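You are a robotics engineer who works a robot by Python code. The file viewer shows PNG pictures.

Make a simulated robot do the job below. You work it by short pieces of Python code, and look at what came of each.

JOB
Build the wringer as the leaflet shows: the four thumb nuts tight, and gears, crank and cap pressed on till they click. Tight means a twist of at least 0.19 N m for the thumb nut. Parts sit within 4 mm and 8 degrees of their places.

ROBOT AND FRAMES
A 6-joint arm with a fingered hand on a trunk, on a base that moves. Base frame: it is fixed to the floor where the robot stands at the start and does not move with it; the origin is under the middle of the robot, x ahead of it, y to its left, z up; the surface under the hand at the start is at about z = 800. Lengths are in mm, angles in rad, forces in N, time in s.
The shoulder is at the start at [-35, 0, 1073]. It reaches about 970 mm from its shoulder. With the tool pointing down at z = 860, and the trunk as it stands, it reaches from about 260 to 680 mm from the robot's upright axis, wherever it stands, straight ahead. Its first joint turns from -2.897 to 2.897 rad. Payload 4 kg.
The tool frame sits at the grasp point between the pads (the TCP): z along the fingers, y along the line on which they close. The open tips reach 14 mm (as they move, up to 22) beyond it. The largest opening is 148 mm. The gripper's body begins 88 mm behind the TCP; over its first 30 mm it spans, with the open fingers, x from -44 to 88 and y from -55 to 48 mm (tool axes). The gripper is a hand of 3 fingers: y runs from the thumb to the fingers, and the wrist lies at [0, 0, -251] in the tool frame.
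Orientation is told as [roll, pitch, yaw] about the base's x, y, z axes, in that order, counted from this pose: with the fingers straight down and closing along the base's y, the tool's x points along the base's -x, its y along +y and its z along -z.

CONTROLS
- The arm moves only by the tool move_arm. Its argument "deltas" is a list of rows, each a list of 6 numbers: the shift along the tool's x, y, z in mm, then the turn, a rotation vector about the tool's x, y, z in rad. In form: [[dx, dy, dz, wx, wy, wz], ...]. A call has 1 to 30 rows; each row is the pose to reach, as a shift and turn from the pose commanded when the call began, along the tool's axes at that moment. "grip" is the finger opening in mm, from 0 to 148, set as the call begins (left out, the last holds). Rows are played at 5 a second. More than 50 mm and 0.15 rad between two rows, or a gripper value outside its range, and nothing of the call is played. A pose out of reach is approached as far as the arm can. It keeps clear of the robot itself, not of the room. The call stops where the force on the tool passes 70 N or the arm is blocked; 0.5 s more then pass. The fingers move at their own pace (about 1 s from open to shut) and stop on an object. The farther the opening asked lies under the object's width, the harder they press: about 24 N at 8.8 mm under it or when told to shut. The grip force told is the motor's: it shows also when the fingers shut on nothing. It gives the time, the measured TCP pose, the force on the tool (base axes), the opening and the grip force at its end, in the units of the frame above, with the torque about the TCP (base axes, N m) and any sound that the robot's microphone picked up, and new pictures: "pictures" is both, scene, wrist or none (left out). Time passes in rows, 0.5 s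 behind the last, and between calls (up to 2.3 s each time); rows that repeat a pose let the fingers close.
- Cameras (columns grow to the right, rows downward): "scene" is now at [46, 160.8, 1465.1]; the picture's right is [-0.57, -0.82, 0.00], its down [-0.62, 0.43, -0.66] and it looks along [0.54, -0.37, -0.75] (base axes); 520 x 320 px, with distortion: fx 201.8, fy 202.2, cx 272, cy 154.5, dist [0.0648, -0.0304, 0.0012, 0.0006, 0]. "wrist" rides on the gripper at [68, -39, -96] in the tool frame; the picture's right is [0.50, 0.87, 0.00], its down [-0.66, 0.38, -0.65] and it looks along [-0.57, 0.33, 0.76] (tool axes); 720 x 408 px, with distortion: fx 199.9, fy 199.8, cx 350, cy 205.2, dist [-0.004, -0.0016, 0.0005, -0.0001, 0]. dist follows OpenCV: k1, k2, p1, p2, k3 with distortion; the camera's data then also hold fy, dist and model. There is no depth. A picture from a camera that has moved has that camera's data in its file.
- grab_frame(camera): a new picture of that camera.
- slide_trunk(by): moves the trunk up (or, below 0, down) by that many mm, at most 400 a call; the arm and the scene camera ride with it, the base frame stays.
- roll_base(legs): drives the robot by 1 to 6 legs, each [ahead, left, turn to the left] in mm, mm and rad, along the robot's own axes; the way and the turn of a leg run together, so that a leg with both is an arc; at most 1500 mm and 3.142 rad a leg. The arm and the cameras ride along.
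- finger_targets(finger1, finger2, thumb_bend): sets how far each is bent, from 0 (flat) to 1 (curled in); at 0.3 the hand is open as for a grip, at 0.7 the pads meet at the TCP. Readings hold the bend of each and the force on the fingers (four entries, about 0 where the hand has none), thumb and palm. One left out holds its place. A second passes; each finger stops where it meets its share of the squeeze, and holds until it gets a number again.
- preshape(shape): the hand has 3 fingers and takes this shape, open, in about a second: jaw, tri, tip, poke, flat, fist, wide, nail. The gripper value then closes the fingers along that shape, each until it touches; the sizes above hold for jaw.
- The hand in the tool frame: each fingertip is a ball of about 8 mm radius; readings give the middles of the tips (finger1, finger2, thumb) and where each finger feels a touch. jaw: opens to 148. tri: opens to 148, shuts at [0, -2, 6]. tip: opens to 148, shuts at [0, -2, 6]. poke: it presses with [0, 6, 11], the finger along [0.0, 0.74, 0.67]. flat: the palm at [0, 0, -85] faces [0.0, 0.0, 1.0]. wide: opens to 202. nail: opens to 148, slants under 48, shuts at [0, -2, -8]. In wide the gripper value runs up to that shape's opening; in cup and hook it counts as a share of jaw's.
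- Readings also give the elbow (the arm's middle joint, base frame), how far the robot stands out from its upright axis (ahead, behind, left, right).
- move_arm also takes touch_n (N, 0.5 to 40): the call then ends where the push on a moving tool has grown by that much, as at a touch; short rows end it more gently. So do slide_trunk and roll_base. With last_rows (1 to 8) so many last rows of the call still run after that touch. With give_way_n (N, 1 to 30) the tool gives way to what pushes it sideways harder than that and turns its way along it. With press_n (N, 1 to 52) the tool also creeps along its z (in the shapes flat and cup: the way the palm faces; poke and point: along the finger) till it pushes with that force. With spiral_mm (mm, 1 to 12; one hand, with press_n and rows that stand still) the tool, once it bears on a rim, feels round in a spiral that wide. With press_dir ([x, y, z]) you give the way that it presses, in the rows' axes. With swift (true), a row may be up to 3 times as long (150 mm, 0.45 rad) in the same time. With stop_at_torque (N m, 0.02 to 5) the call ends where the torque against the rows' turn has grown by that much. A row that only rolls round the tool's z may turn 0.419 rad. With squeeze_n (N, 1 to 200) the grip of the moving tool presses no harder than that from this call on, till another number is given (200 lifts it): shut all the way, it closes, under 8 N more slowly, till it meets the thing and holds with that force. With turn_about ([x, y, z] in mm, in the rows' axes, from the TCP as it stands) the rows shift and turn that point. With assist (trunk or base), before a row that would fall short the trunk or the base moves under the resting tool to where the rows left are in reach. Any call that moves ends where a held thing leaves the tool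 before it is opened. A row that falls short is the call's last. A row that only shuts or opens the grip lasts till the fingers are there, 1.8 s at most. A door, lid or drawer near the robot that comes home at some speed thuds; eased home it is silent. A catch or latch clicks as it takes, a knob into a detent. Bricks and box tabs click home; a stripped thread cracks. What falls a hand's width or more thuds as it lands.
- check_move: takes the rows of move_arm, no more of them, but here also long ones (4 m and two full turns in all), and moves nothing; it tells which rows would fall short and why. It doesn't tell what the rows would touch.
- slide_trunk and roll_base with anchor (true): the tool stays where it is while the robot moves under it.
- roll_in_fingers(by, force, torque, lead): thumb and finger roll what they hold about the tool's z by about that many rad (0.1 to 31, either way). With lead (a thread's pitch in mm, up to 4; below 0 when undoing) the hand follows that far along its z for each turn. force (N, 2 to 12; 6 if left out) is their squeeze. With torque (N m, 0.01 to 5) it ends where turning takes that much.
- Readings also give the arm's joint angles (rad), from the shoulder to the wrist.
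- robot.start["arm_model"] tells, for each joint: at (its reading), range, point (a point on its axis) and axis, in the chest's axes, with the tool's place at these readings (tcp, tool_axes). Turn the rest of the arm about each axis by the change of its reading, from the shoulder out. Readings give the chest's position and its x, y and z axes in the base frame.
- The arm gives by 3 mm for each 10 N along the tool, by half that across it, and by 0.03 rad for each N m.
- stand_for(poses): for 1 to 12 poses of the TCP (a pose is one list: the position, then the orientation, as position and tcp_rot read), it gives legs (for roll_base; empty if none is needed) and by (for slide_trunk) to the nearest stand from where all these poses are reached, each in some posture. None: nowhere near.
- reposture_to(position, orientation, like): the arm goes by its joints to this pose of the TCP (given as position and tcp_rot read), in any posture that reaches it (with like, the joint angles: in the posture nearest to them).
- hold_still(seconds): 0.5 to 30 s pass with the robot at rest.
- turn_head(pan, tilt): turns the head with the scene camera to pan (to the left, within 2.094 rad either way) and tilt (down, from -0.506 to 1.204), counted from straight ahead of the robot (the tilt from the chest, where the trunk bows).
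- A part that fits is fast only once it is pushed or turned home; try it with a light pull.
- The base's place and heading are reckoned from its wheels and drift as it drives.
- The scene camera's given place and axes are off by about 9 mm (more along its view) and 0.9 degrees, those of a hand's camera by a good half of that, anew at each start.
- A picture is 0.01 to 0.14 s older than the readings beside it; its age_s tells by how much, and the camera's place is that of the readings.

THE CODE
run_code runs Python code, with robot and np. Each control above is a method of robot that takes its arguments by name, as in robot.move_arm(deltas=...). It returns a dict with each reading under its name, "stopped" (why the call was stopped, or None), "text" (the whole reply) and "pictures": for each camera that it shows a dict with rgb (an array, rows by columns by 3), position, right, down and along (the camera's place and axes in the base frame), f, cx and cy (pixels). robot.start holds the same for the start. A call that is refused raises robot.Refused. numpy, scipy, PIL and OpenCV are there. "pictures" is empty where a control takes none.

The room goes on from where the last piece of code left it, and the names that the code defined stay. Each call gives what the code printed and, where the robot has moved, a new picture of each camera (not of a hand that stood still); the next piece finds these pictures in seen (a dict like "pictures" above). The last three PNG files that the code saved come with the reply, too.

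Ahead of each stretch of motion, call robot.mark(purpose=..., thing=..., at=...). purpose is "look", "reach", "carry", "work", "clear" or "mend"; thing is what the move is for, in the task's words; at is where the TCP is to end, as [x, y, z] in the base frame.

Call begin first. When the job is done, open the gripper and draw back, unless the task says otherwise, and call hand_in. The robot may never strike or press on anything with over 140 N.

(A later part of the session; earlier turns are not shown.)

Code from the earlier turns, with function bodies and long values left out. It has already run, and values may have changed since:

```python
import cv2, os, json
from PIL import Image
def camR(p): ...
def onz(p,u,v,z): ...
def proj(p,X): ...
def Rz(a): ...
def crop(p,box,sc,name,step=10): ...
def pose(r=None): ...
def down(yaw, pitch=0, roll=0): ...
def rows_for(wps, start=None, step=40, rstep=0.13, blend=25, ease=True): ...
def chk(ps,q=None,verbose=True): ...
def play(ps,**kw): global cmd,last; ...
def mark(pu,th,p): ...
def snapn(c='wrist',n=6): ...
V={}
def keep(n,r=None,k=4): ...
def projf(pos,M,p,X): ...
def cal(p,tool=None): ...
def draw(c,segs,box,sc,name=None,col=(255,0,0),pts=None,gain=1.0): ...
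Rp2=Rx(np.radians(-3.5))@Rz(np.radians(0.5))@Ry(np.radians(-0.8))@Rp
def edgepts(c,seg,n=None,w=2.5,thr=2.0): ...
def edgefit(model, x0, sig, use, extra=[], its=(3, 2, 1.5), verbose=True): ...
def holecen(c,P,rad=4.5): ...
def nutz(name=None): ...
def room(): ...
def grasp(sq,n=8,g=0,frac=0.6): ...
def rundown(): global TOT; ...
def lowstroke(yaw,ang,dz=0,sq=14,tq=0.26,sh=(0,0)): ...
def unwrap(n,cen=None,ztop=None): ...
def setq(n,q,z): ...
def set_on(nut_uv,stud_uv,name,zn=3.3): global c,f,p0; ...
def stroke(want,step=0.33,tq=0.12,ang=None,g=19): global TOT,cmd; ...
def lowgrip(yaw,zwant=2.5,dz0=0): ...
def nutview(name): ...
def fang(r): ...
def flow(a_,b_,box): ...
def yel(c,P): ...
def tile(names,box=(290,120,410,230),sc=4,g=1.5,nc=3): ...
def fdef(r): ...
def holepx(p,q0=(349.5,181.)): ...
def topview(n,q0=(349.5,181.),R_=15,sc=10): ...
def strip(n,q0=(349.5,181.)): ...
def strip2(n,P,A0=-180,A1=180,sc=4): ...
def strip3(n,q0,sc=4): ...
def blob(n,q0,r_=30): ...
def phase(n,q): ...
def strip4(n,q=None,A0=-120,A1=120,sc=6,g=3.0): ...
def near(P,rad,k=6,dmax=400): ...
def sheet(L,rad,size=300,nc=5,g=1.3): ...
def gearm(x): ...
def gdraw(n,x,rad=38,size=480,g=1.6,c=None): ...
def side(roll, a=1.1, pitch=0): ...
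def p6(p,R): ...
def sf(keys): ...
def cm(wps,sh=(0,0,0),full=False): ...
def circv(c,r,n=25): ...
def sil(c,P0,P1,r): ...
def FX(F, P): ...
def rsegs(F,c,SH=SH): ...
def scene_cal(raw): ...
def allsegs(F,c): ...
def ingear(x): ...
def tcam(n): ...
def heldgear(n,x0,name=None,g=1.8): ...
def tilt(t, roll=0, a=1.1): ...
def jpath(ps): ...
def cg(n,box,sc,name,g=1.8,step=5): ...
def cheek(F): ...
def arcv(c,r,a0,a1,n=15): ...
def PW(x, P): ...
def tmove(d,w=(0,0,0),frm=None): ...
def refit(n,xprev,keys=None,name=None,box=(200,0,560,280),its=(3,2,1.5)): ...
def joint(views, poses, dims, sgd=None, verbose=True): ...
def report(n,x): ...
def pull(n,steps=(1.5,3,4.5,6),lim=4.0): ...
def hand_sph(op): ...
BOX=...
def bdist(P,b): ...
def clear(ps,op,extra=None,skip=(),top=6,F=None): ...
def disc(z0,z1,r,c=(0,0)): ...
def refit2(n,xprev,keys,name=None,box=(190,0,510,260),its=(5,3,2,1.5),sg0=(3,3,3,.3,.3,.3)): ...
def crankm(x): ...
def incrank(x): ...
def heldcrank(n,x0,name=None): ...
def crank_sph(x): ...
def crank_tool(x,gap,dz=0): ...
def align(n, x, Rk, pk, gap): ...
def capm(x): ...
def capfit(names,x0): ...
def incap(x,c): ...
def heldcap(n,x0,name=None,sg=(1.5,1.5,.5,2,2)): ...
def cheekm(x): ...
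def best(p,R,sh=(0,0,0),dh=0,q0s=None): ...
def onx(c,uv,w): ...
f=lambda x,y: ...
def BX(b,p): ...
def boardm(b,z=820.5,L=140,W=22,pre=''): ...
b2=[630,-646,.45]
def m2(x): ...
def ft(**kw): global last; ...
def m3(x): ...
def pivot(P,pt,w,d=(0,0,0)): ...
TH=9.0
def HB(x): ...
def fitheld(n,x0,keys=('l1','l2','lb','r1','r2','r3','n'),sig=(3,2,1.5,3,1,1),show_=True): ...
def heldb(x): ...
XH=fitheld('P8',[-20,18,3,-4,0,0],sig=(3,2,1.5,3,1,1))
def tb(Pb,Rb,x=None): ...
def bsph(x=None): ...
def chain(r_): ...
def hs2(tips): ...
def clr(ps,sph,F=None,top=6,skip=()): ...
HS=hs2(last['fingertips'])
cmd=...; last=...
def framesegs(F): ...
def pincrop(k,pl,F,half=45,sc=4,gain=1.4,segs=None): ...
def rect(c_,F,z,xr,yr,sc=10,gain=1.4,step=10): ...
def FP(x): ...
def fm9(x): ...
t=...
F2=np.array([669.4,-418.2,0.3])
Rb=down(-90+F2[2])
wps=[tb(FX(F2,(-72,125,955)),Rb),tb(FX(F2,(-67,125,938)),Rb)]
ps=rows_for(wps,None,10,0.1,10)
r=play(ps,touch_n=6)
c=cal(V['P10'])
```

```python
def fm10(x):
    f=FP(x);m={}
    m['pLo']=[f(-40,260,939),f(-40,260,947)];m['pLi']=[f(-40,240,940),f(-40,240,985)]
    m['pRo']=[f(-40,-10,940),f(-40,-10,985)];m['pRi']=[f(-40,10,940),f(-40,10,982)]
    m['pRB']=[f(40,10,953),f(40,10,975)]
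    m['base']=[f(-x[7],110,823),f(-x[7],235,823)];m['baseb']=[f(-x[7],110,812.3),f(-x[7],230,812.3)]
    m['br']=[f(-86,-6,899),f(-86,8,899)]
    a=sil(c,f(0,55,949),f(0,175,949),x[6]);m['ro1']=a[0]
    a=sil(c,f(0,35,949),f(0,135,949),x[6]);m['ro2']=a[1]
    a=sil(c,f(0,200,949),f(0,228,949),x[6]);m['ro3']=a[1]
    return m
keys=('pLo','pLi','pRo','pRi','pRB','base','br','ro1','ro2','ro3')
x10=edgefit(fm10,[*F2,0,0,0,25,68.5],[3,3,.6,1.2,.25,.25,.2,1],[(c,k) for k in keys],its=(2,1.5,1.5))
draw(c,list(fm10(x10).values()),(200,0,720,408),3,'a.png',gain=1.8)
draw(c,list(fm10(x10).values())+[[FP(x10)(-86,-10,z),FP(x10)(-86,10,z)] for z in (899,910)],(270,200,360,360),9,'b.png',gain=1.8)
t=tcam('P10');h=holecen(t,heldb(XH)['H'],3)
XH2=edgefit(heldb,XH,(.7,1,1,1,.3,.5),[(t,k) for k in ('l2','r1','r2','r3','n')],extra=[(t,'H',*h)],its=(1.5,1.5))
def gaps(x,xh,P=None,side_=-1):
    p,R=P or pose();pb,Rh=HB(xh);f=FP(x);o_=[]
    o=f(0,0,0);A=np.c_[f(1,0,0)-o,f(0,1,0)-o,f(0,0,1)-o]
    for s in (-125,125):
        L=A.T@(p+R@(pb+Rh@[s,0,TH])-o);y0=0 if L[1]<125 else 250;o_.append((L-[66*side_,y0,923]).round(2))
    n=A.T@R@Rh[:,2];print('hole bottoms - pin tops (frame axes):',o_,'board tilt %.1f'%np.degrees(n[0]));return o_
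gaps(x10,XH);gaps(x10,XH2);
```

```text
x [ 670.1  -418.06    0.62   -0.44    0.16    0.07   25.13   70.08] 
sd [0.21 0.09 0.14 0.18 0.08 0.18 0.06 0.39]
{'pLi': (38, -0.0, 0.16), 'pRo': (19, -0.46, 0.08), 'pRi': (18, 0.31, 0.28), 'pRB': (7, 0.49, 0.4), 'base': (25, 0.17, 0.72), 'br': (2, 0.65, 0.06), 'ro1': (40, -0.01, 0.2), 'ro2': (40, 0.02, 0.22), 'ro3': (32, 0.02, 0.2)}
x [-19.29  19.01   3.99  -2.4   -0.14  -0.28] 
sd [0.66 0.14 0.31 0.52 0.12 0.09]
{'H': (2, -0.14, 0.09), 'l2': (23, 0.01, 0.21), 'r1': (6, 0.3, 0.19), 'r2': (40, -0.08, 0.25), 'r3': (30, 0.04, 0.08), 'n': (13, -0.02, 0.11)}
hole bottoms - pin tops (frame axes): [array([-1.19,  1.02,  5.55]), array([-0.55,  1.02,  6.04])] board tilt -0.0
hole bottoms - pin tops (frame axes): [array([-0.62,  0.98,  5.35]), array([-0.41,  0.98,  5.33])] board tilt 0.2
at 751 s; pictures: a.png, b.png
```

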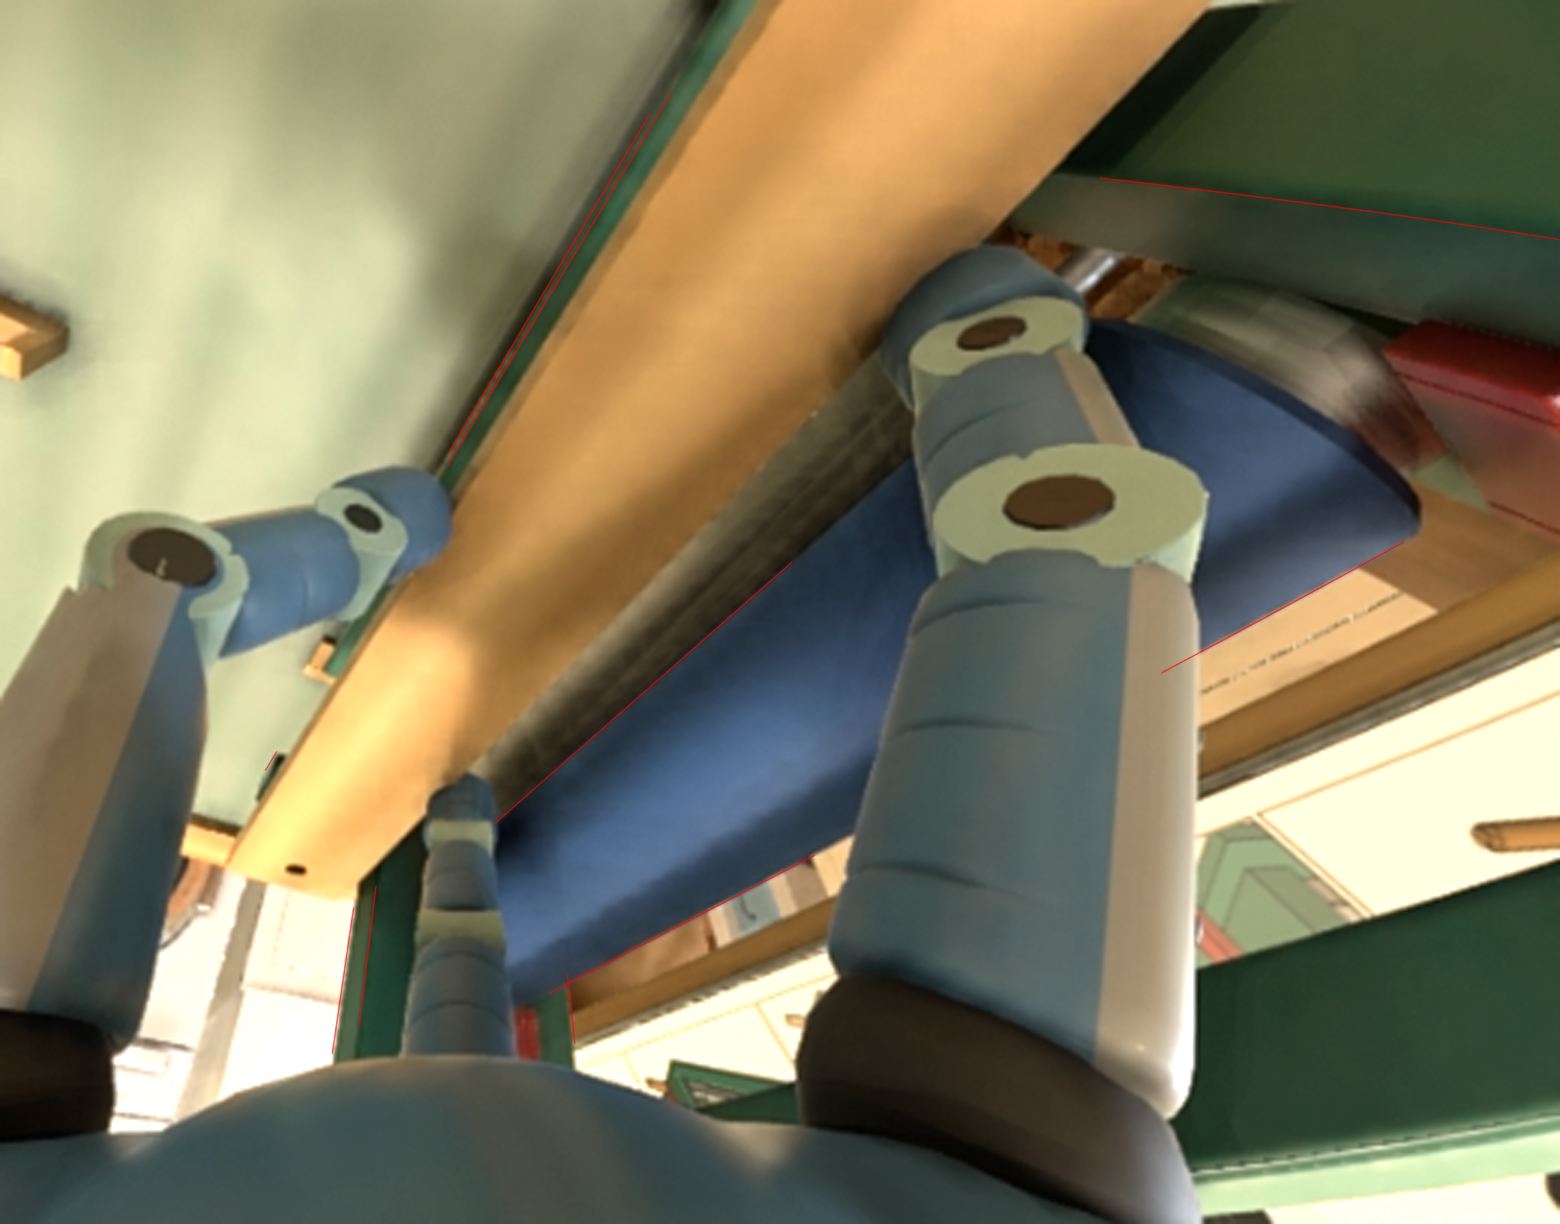

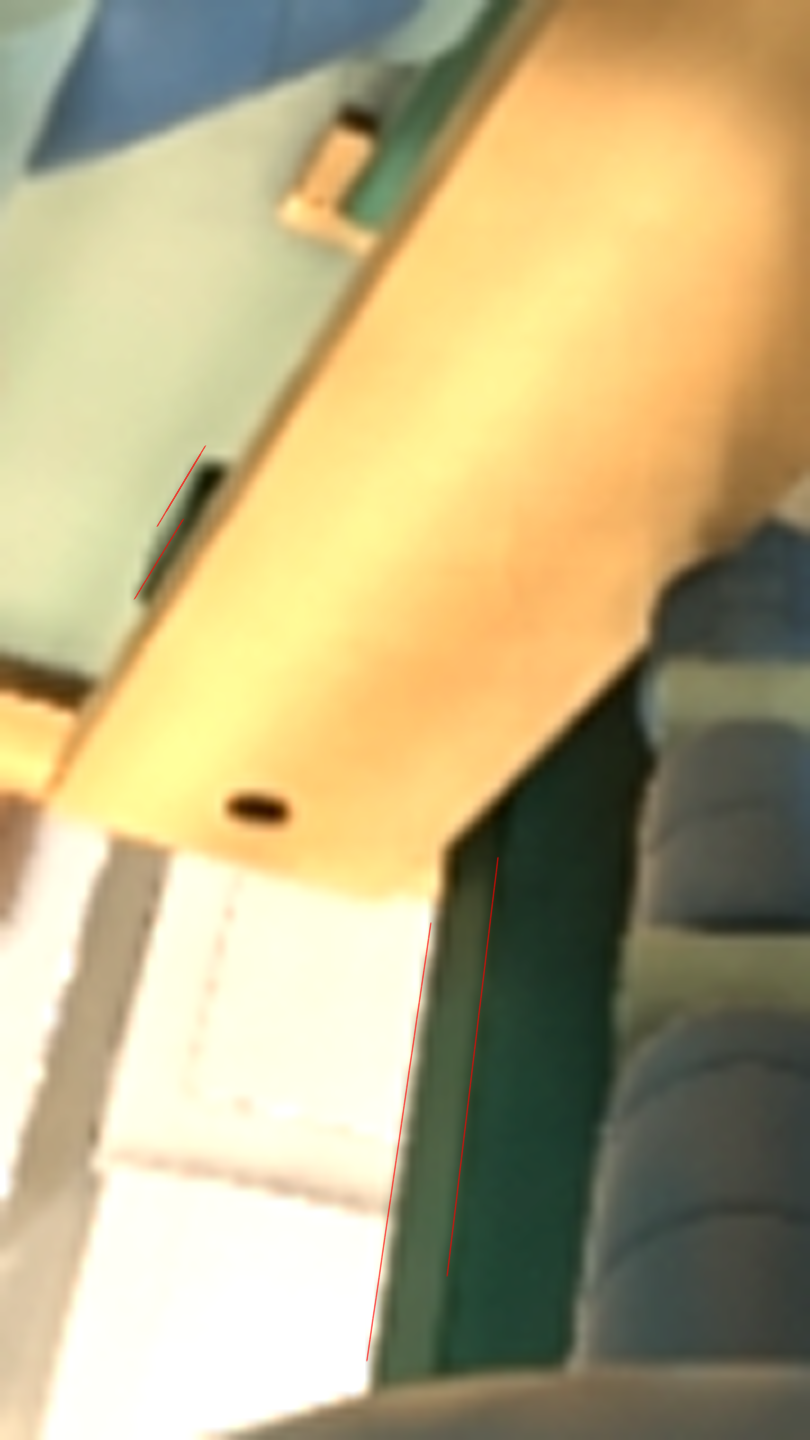

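```python
XH=XH2
def shiftb(dx,dy,dz,dyaw=0,frm=None):
    p,R=frm or cmd;pb=p+R@XH[:3];Q=Rz(np.radians(dyaw))
    return (pb+Q@(p-pb)+[dx,dy,dz],Q@R)
c1=shiftb(0.65,-0.9,-2,0.08)
mark('carry','board',c1[0]-[0,0,16])
rows=[c1]+[(c1[0]-[0,0,z],c1[1]) for z in (1.5,3,4.5,6,8,10.5,13,15,16.5,17.5)]
r=play(rows,touch_n=3)
print(r['fingertips'],r['finger forces'])
keep('P11',k=6)
gaps(x10,XH)
c=cal(V['P11'])
draw(c,[v for k,v in fm10(x10).items()],(250,200,400,330),8,'a.png',gain=1.3);
```

```text
t=753.7 p [ 582.  -275.4  925.7] rpy [ -2.2   0.2 -89.7] F [-0.3  0.3  1.3] M [-0.01  0.    0.02] open 76.0 gf 15.1 stop: stopped in row 11: the force on the tool changed by as much as was asked; the commanded pose now lies on the row's line, as far along as the tool got
    touch: [[73.1, 39.8, 2.1], [-75.6, 41.1, 2.1], [0.3, -3.0, 6.0]]
    joints allow a turn about the tool's z of: [2.618, -3.316]
    stops so far: 1
    stopped in row 11: the force on the tool changed by as much as was asked; the commanded pose now lies on the row's line, as far along as the tool got
[[72.6, 46.5, 4.3], [-76.9, 46.8, 3.1], [0.3, -7.9, 6.1]] [8.2, 6.7, 0.0, 0.0, 15.1, 0.1]
P11 cam in tool [ 68.1 -39.  -96.5] tips [[72.6, 46.5, 4.3], [-76.9, 46.8, 3.1], [0.3, -7.9, 6.1]] [0.26, 0.23, 0.7]
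hole bottoms - pin tops (frame axes): [array([ -1.88,  -0.77, -10.6 ]), array([ -1.67,  -0.77, -10.87])] board tilt 0.2
at 754 s; pictures: scene, wrist, a.png
```

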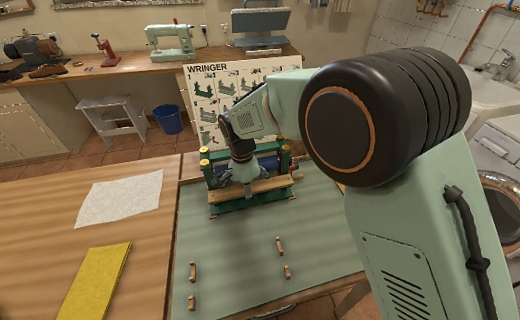

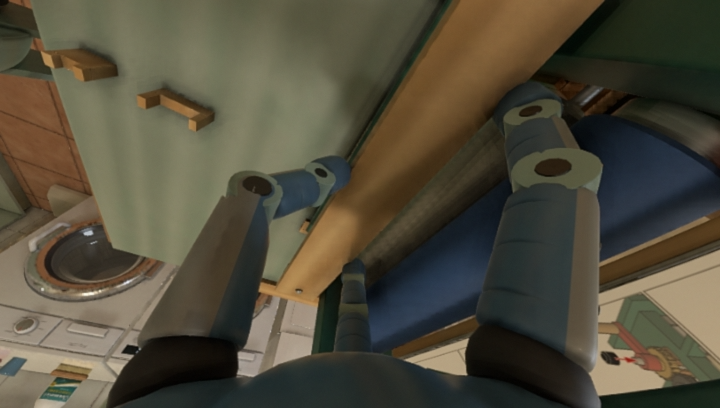

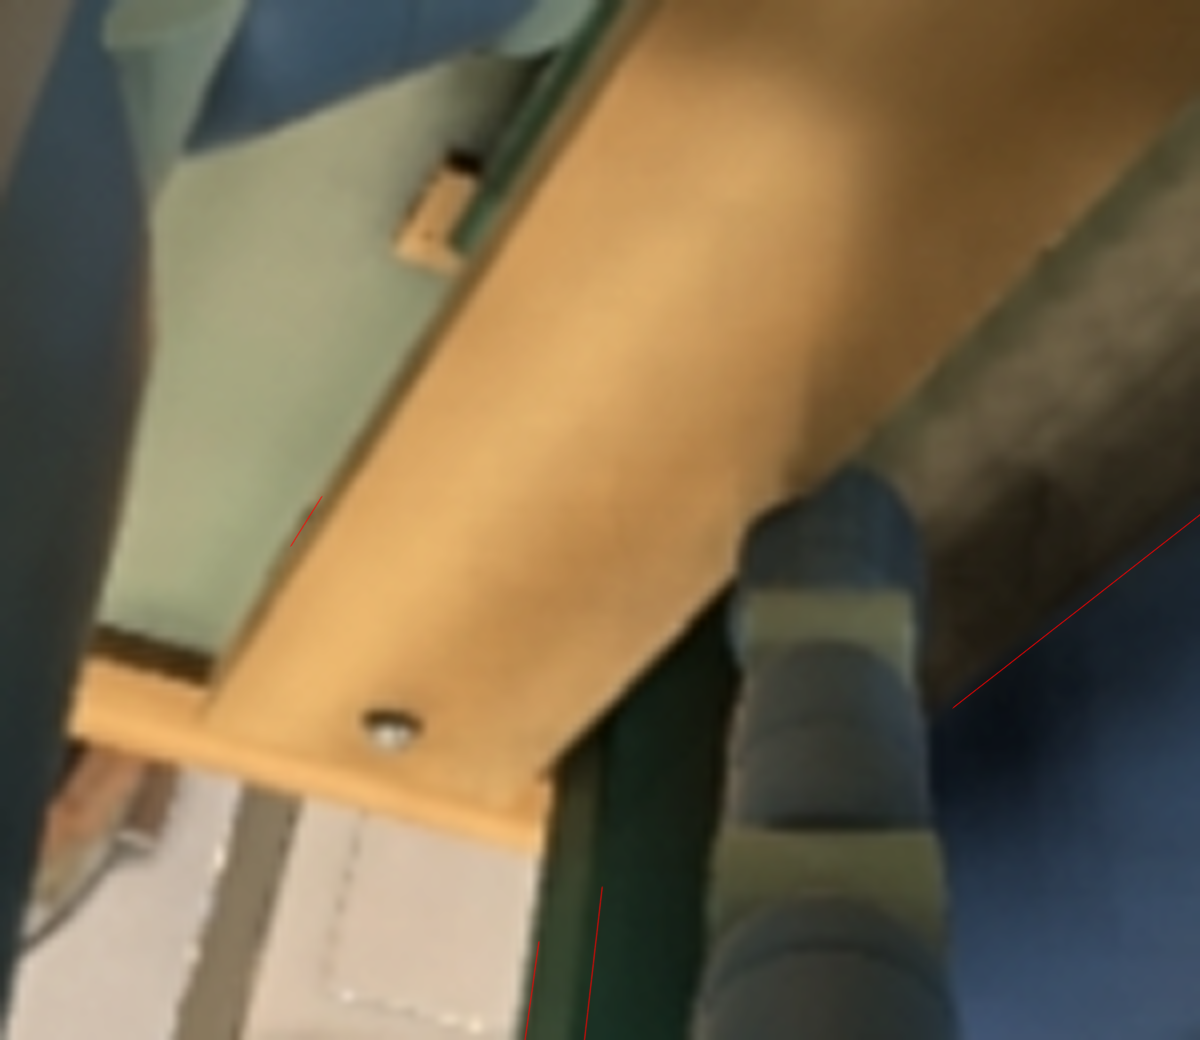

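```python
mark('clear','board',(560,-290,975))
r=ft(finger1=0.235,finger2=0.23,thumb_bend=0.62)
keep('P12',k=6)
s=scene_cal(snapn('scene',8));V['S18']=s
draw(s,[],(195,150,315,220),10,'b.png',gain=1.2);
crop(V['P12'],(250,0,620,330),3,'a.png');
```

```text
t=754.9 p [ 583.2 -275.9  926.9] rpy [ -2.    0.2 -89.3] F [ 3.8 -0.9  1.1] M [-0.08 -0.04  0.18] open 88.4 gf 1.5 stop: None
    mean force: [1.7, 0.28, 0.72]
    touch: [-, [-79.6, 39.3, 2.2], -]
    stops so far: 1
   tips [[77.0, 48.2, 1.8], [-79.1, 45.2, 1.4], [-1.0, -21.3, 4.8]] ff [0.0, 3.2, 0.0, 0.0, 0.0, 0.0] [0.22, 0.22, 0.62]
P12 cam in tool [ 68.2 -39.9 -95.7] tips [[77.0, 48.2, 1.8], [-79.1, 45.2, 1.4], [-1.0, -21.3, 4.8]] [0.22, 0.22, 0.62]
at 755 s; pictures: scene, wrist, b.png, a.png
```

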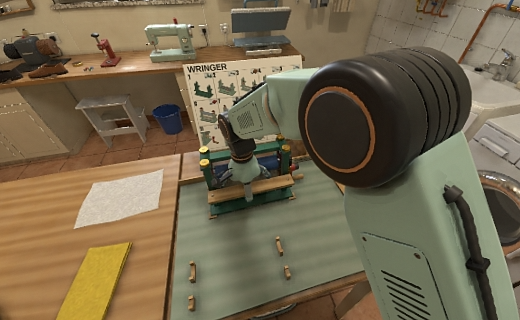

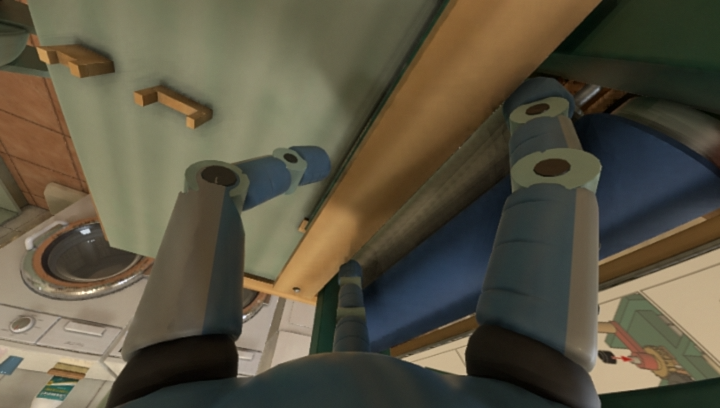

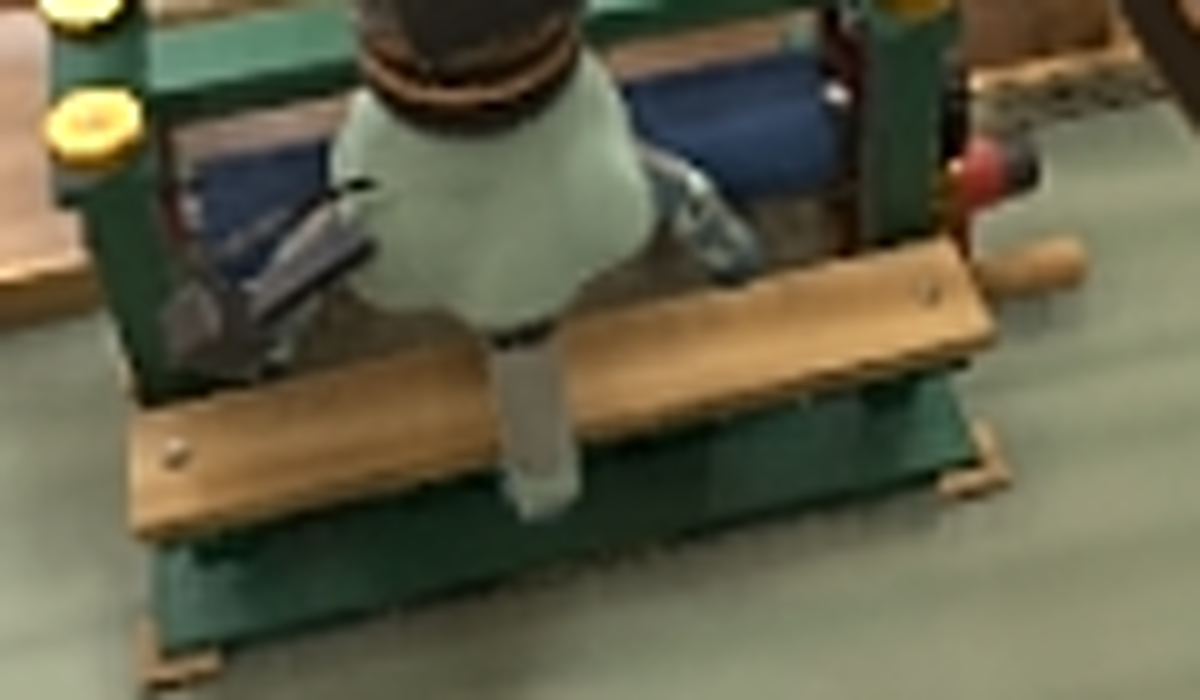

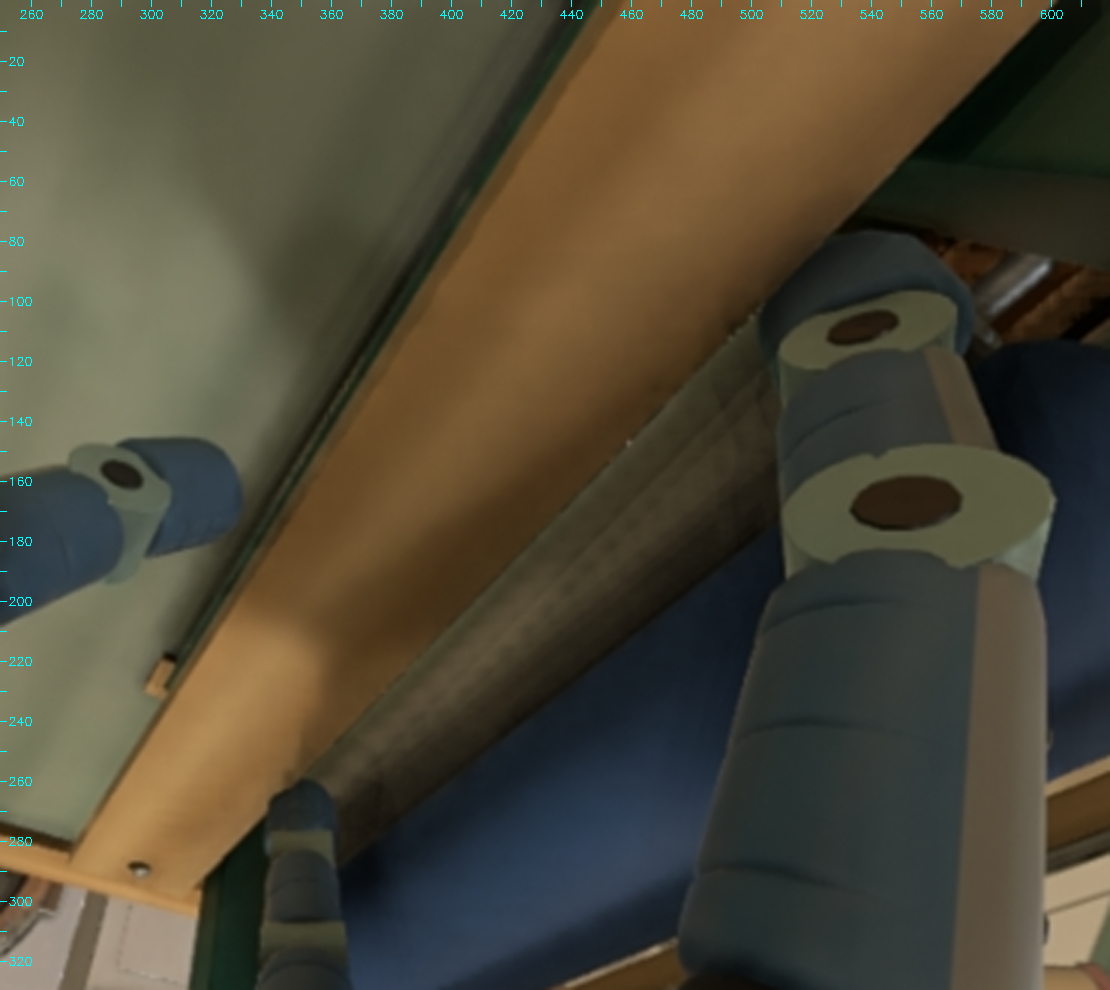

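```python
c0=cmd
HS=hs2(last['fingertips'])
rows=[(c0[0]+d,c0[1]) for d in np.array([(2.2,-1,0.3),(2.6,-1.5,2),(2,-2,7),(0,-2,14)])]
st=rows[-1]
s=V['S18']
for q in ((357,206),):
    h=holecen(s,onz(s,*q,821.3),1.5);print(h,onz(s,*h,821.3))
b2=[630.5,-655,0.5]
draw(s,list(boardm(b2,z=821.3).values()),(300,140,390,230),10,'b.png',gain=1.2)
Rp2=down(0.5)
hv2=np.array([611,-655-18,880.])
wps=[((560,-282,965),c0[1]),((510,-400,975),down(-65)),((545,-600,930),down(-20)),(hv2,Rp2)]
ps=rows+rows_for(wps,st,45,0.14,40)
BOX['boardF']=(-88,-44,-15,265,910,919)
chk(ps);clr(ps,HS,F=list(x10[:3]),top=7)
```

```text
code115:6: RuntimeWarning: invalid value encountered in divide
  hi=np.percentile(a_[m_],85);w=np.clip(hi*.85-a_,0,None)*m_;q=np.array([(w*xx).sum(),(w*yy).sum()])/w.sum()
Traceback (most recent call last):
  File "code300", line 7, in <module>
    h=holecen(s,onz(s,*q,821.3),1.5);print(h,onz(s,*h,821.3))
  File "code115", line 5, in holecen
    yy,xx=np.mgrid[int(q[1])-9:int(q[1])+10,int(q[0])-9:int(q[0])+10];a_=im[yy,xx];m_=np.hypot(xx-q[0],yy-q[1])<rad+(3 if it==0 else 0)
                   ~~~^^^^^^
ValueError: cannot convert float NaN to integer
at 755 s; pictures: none, as the robot has not moved
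```

```python
b2=[630.5,-655,0.5]
draw(s,list(boardm(b2,z=821.3).values()),(300,140,390,230),10,'b.png',gain=1.2)
draw(V['S17'],list(boardm(b2,z=821.3).values()),(300,140,390,230),10,'a.png',gain=1.2)
Rp2=down(0.5)
hv2=np.array([611,-655-18,880.])
wps=[((560,-282,965),c0[1]),((510,-400,975),down(-65)),((545,-600,930),down(-20)),(hv2,Rp2)]
ps=rows+rows_for(wps,st,45,0.14,40)
BOX['boardF']=(-88,-44,-15,265,910,919)
chk(ps);clr(ps,HS,F=list(x10[:3]),top=7)
```

```text
rows 18 ik err 0.0 margins [2.45 1.42 0.64 2.78 1.   0.96] qend [ 0.41  0.64  0.    1.42  0.08  0.93 -2.04]
['boardF -2.7 (row 0.0 [-79.  45.   1.])', 'rollers 4.9 (row 1.8 [ 73.  45. -14.])', 'cheekL 12.4 (row 0.0 [77. 48.  2.])', 'brL 15.9 (row 0.0 [77. 48.  2.])', 'bar 17.0 (row 1.0 [   0.   28. -103.])', 'cheekR 24.6 (row 5.8 [-79.  45.   1.])', 'pinFL 30.8 (row 0.0 [77. 48.  2.])']
at 755 s; pictures: b.png, a.png
```

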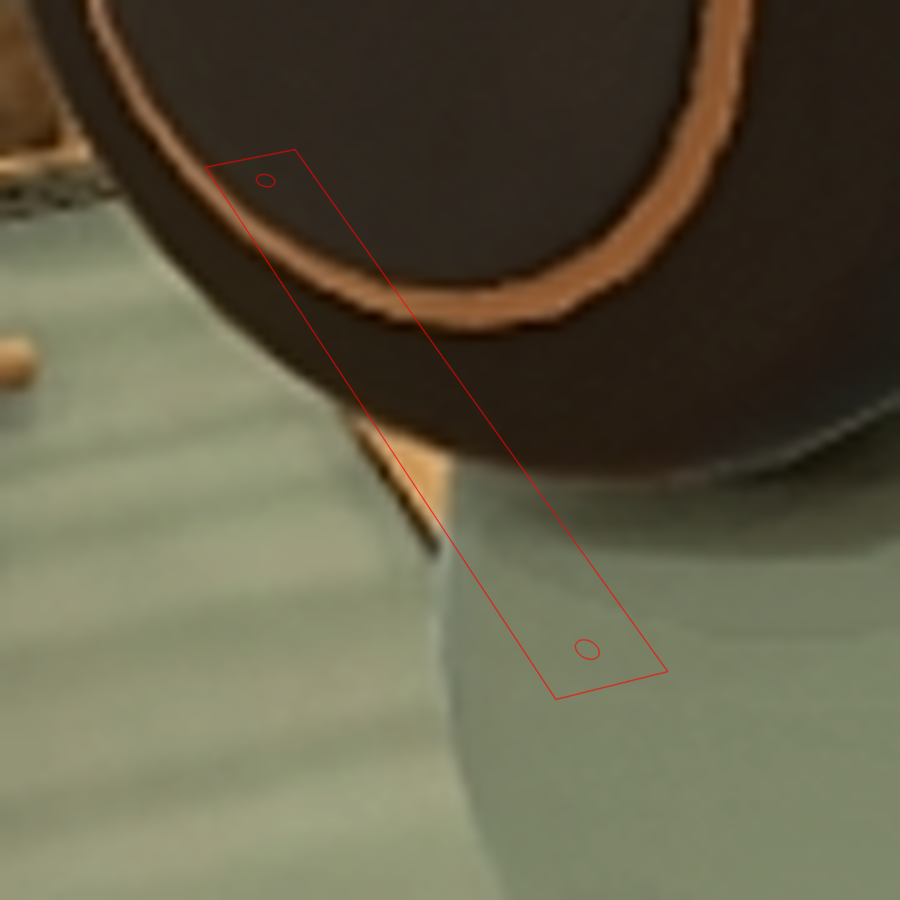

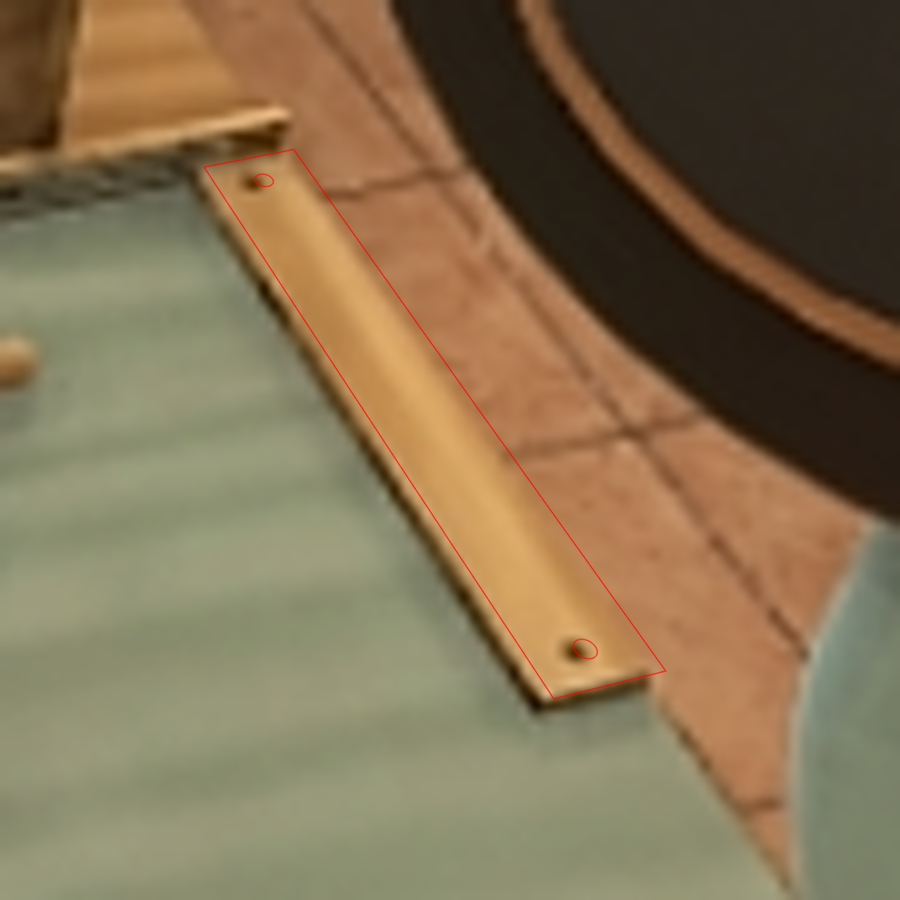

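```python
r=play(rows[:3])
print(r['fingertips'],r['finger forces'])
if max(r['finger forces'])<1.0:
    hv2=np.array([612,-669,868.])
    wps=[rows[3],((560,-282,965),c0[1]),((510,-400,975),down(-65)),((545,-600,930),down(-20)),(hv2+[0,0,15],Rp2),(hv2,Rp2)]
    ps=rows_for(wps,None,45,0.14,40)
    ps=[rows[3]]+rows_for(wps[1:],rows[3],45,0.14,40)
    clr(ps,HS,F=list(x10[:3]),top=4)
    mark('reach','board',(612,-669,827))
    r=play(ps)
    keep('Q1',k=6)
    s=scene_cal(snapn('scene',8));V['S19']=s
    draw(s,[],(195,130,315,220),10,'b.png',gain=1.2);
```

```text
t=755.9 p [ 585.2 -276.3  932.9] rpy [ -2.2   0.3 -89.5] F [0.3 0.  0.8] M [-0.04 -0.03  0.  ] open 88.4 gf 0.2 stop: None
    touch: [-, [-76.1, 38.5, 10.8], -]
    joints allow a turn about the tool's z of: [2.618, -3.316]
    stops so far: 1
[[77.0, 48.2, 1.8], [-74.8, 42.4, 3.0], [0.1, -23.0, 5.2]] [0.0, 1.0, 0.0, 0.0, 0.1, 0.0]
at 756 s; pictures: scene, wrist
```

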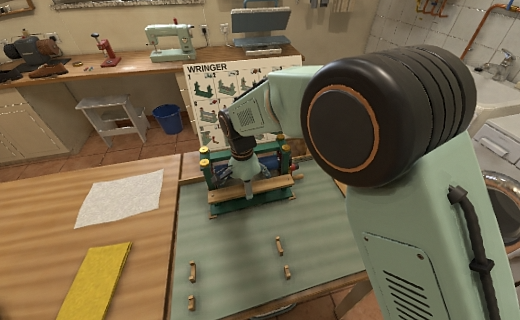

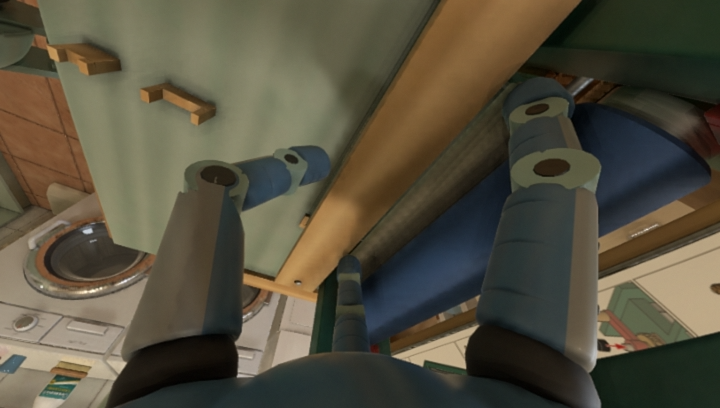

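```python
HS=hs2(last['fingertips'])
hv2=np.array([612,-669,868.])
r4=(rows[2][0]+[-0.5,0,7],rows[2][1])
wps=[((562,-282,965),c0[1]),((510,-400,975),down(-65)),((545,-600,930),down(-20)),(hv2+[0,0,15],Rp2),(hv2,Rp2)]
ps=[r4]+rows_for(wps,r4,45,0.14,40)
clr(ps,HS,F=list(x10[:3]),top=4)
mark('reach','board',(612,-669,827))
r=play(ps)
keep('Q1',k=6)
s=scene_cal(snapn('scene',8));V['S19']=s
draw(s,[],(195,130,315,220),10,'b.png',gain=1.2);
```

```text
['rollers 4.5 (row 0.0 [75. 47. -6.])', 'boardF 7.5 (row 0.0 [-75.  42.   3.])', 'cheekL 13.4 (row 0.0 [77. 48.  2.])', 'bar 19.5 (row 0.0 [   0.   28. -103.])']
t=759.4 p [ 613.8 -668.9  870.7] rpy [-0.1 -0.1  0.4] F [-0.2 -0.6 -0.7] M [ 0.03 -0.02  0.02] open 86.9 gf 0.1 stop: None
    joints allow a turn about the tool's z of: [4.887, -0.873]
    stops so far: 1
Q1 cam in tool [ 69.5 -38.9 -95.4] tips [[77.5, 45.6, 2.3], [-74.7, 39.6, 3.8], [-0.3, -22.0, 5.4]] [0.23, 0.27, 0.63]
at 759 s; pictures: scene, wrist, b.png
```

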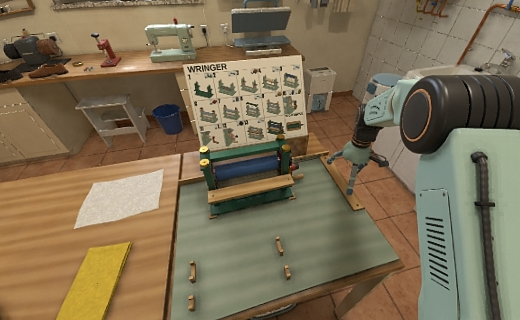

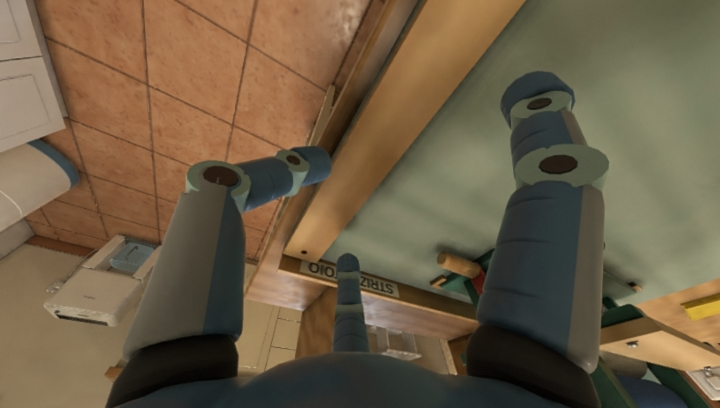

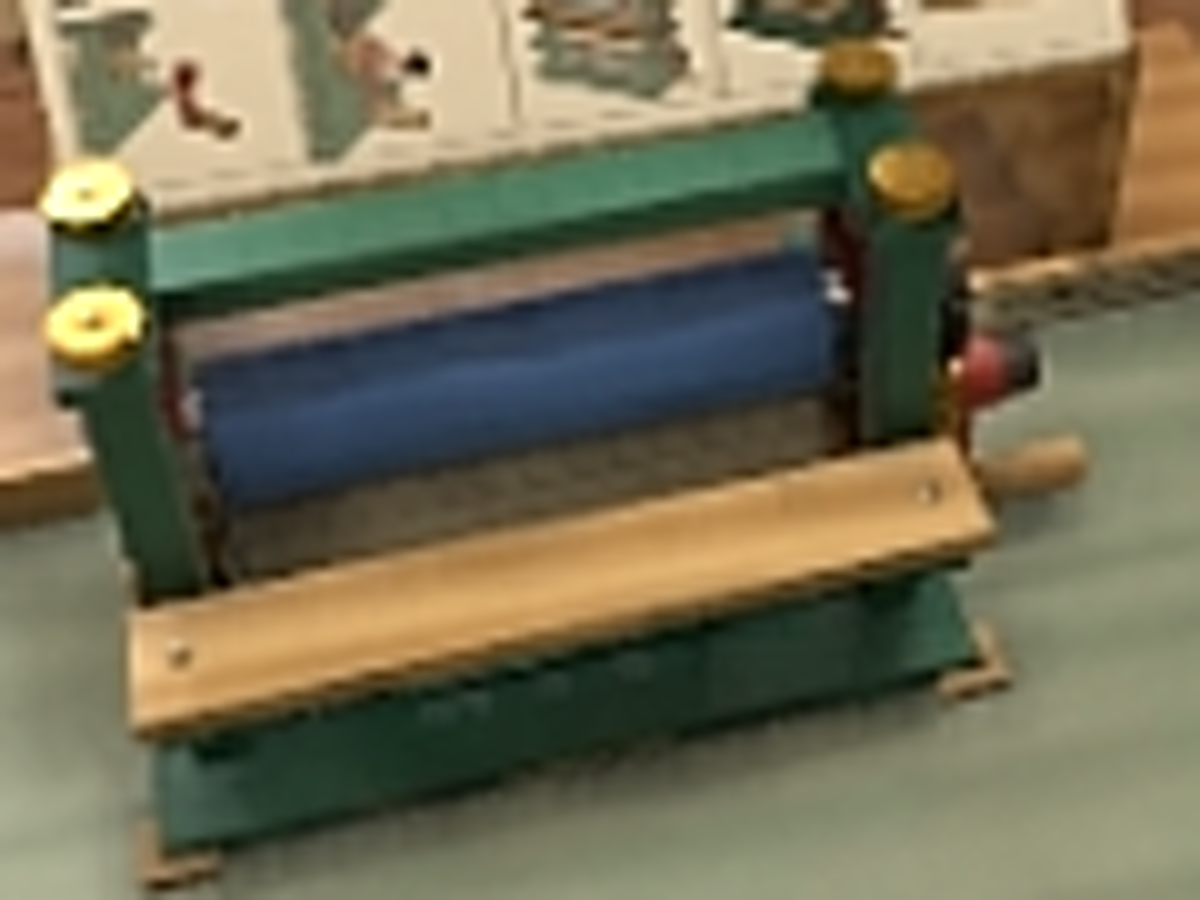

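```python
edge=lambda u,z:[np.array([u,-562,z]),np.array([u,-140,z])]
out=[]
for k,p in V.items():
    if p['rgb'].shape[1]!=720 or 'tool' not in p: continue
    c_=cal(p);P=np.linspace(*edge(788,944),40);X=(P-c_['position'])@camR(c_);ok=X[:,2]>20
    if not ok.any(): continue
    q=proj(c_,P[ok]);ins=(q[:,0]>10)&(q[:,0]<710)&(q[:,1]>5)&(q[:,1]<340)
    if ins.sum()>8:
        d=np.linalg.norm(X[ok][ins],axis=1).min()
        if d<230: out.append((k,round(d),int(ins.sum()),c_['position'].round()[[0,2]].tolist()))
print(out)
ims=[]
for k in ('P9','P10','L2','N40'):
    ims.append(draw(cal(V[k]),[edge(788,944)],(0,0,720,408),1.2,gain=1.3))
Image.fromarray(np.vstack([np.hstack(ims[:2]),np.hstack(ims[2:])])).save('a.png')
```

```text
[('A7', 216, 39, [653.0, 1112.0]), ('A8', 194, 39, [650.0, 1081.0]), ('B5', 211, 24, [605.0, 1049.0]), ('C4', 152, 27, [654.0, 1016.0]), ('C5', 141, 14, [654.0, 989.0]), ('C6', 141, 14, [654.0, 989.0]), ('D3', 164, 37, [655.0, 1040.0]), ('E5', 229, 24, [607.0, 1085.0]), ('N6', 229, 40, [663.0, 1134.0]), ('N16', 228, 40, [663.0, 1133.0]), ('N32', 209, 33, [708.0, 1137.0]), ('N36', 194, 15, [758.0, 1132.0]), ('N37', 196, 16, [747.0, 1133.0]), ('N38', 196, 13, [762.0, 1133.0]), ('N39', 200, 23, [763.0, 1134.0]), ('K1', 208, 17, [763.0, 1134.0]), ('K6_0', 229, 17, [664.0, 1132.0]), ('K6_1', 229, 14, [676.0, 1132.0]), ('K14', 228, 16, [670.0, 1134.0]), ('K18', 193, 16, [763.0, 1132.0]), ('K24', 194, 17, [759.0, 1134.0]), ('K25', 209, 15, [767.0, 1134.0]), ('K28', 222, 27, [759.0, 1163.0]), ('M16', 133, 40, [675.0, 969.0]), ('M17', 137, 36, [673.0, 971.0]), ('M18', 119, 34, [674.0, 972.0]), ('M19', 119, 33, [673.0, 973.0]), ('M20', 120, 33, [673.0, 971.0])]
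at 759 s; pictures: a.png
```

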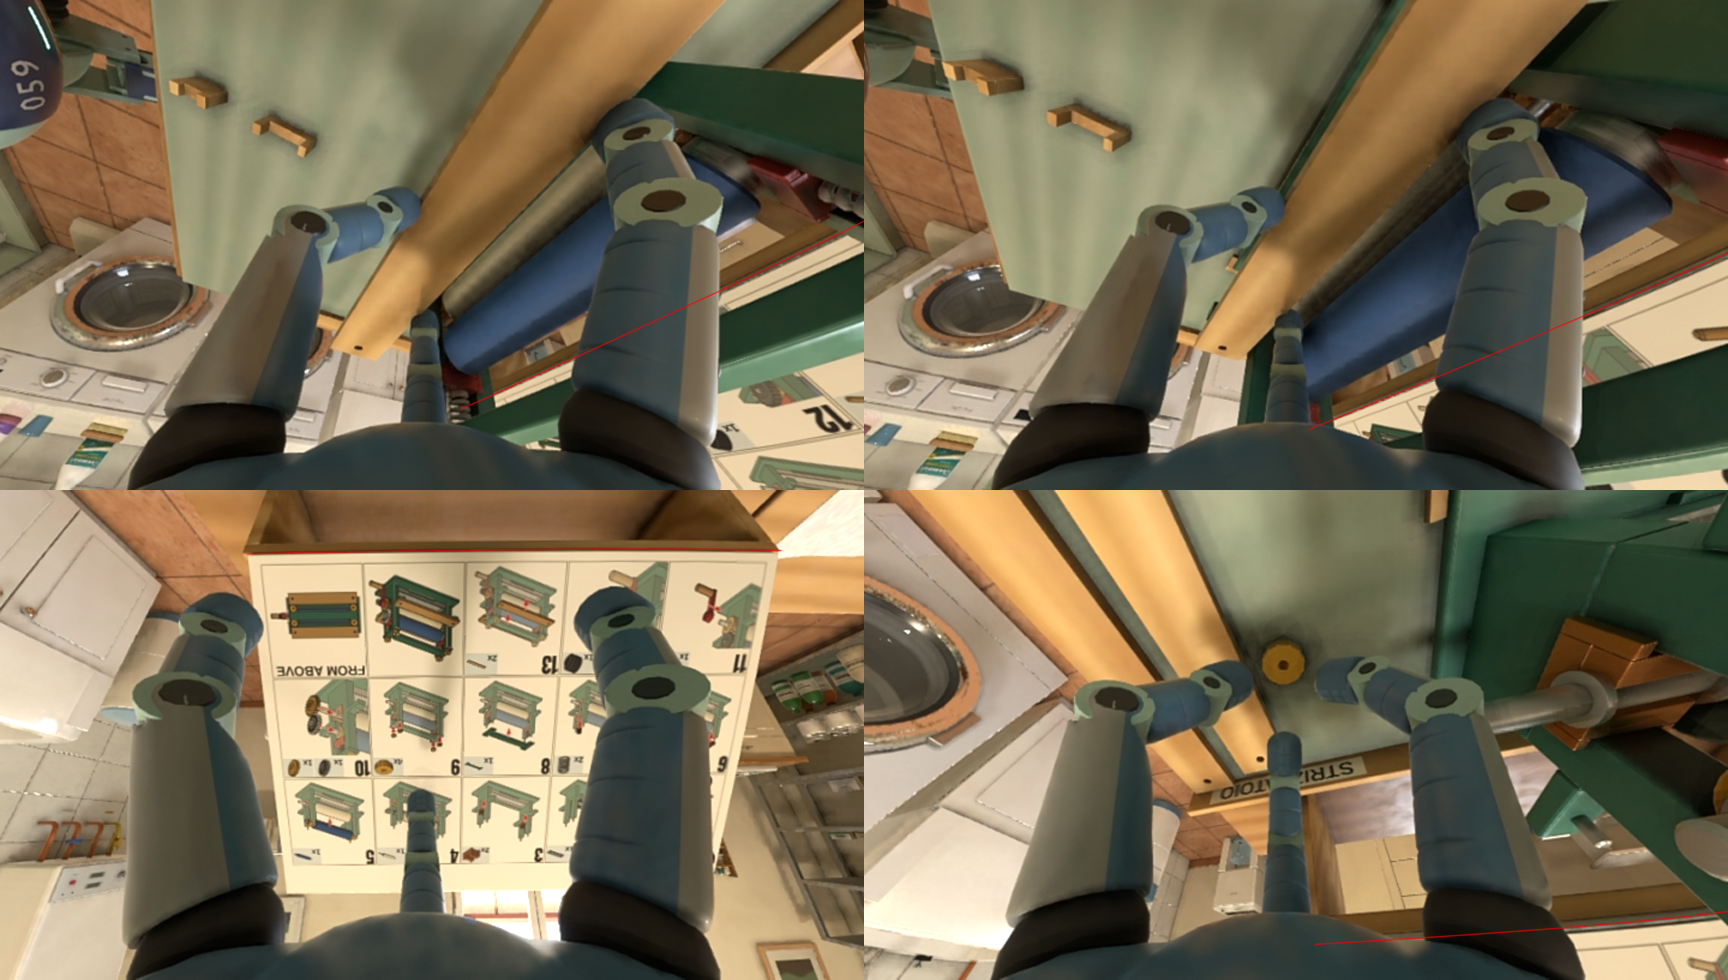

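```python
def strip(k,E=(788,944),h=30,sc=4,gain=1.3,vr=(-590,-230)):
    c_=cal(V[k]) if V[k]['rgb'].shape[1]==720 else V[k];d=np.array(E,float)-c_['position'][[0,2]];D=np.linalg.norm(d);d/=D;n=np.array([-d[1],d[0]])
    vs=np.arange(vr[0],vr[1],1/sc);ts=np.arange(h,-h,-1/sc);Vv,Tt=np.meshgrid(vs,ts)
    P=np.c_[E[0]+Tt.ravel()*n[0],Vv.ravel(),E[1]+Tt.ravel()*n[1]];X=(P-c_['position'])@camR(c_)
    q=projf(c_['position'],camR(c_),c_,P).astype(np.float32);q[(X[:,2]<10)|(np.hypot(X[:,0],X[:,1])>2.3*X[:,2])]=-10
    im=cv2.remap(np.clip(c_['rgb']*gain,0,255).astype(np.uint8),q[:,0].reshape(Vv.shape),q[:,1].reshape(Vv.shape),cv2.INTER_CUBIC).copy()
    for t_ in range(-h,h+1,5):
        y=int((h-t_)*sc)
        for x in range(0,im.shape[1],160): cv2.line(im,(x,y),(x+(14 if t_==0 else 6),y),(255,0,0) if t_==0 else (0,255,255),1)
    cv2.putText(im,'%s cam(%.0f,%.0f) elev %.1f D %.0f'%(k,*c_['position'][[0,2]],np.degrees(np.arctan2(d[1],d[0])),D),(20,18),0,.6,(255,0,255),2);return im
Image.fromarray(np.vstack([strip(k) for k in ('K18','N39','K28','L2','D3','M18','N40')])).save('a.png')
```

```text
at 759 s; pictures: a.png
```

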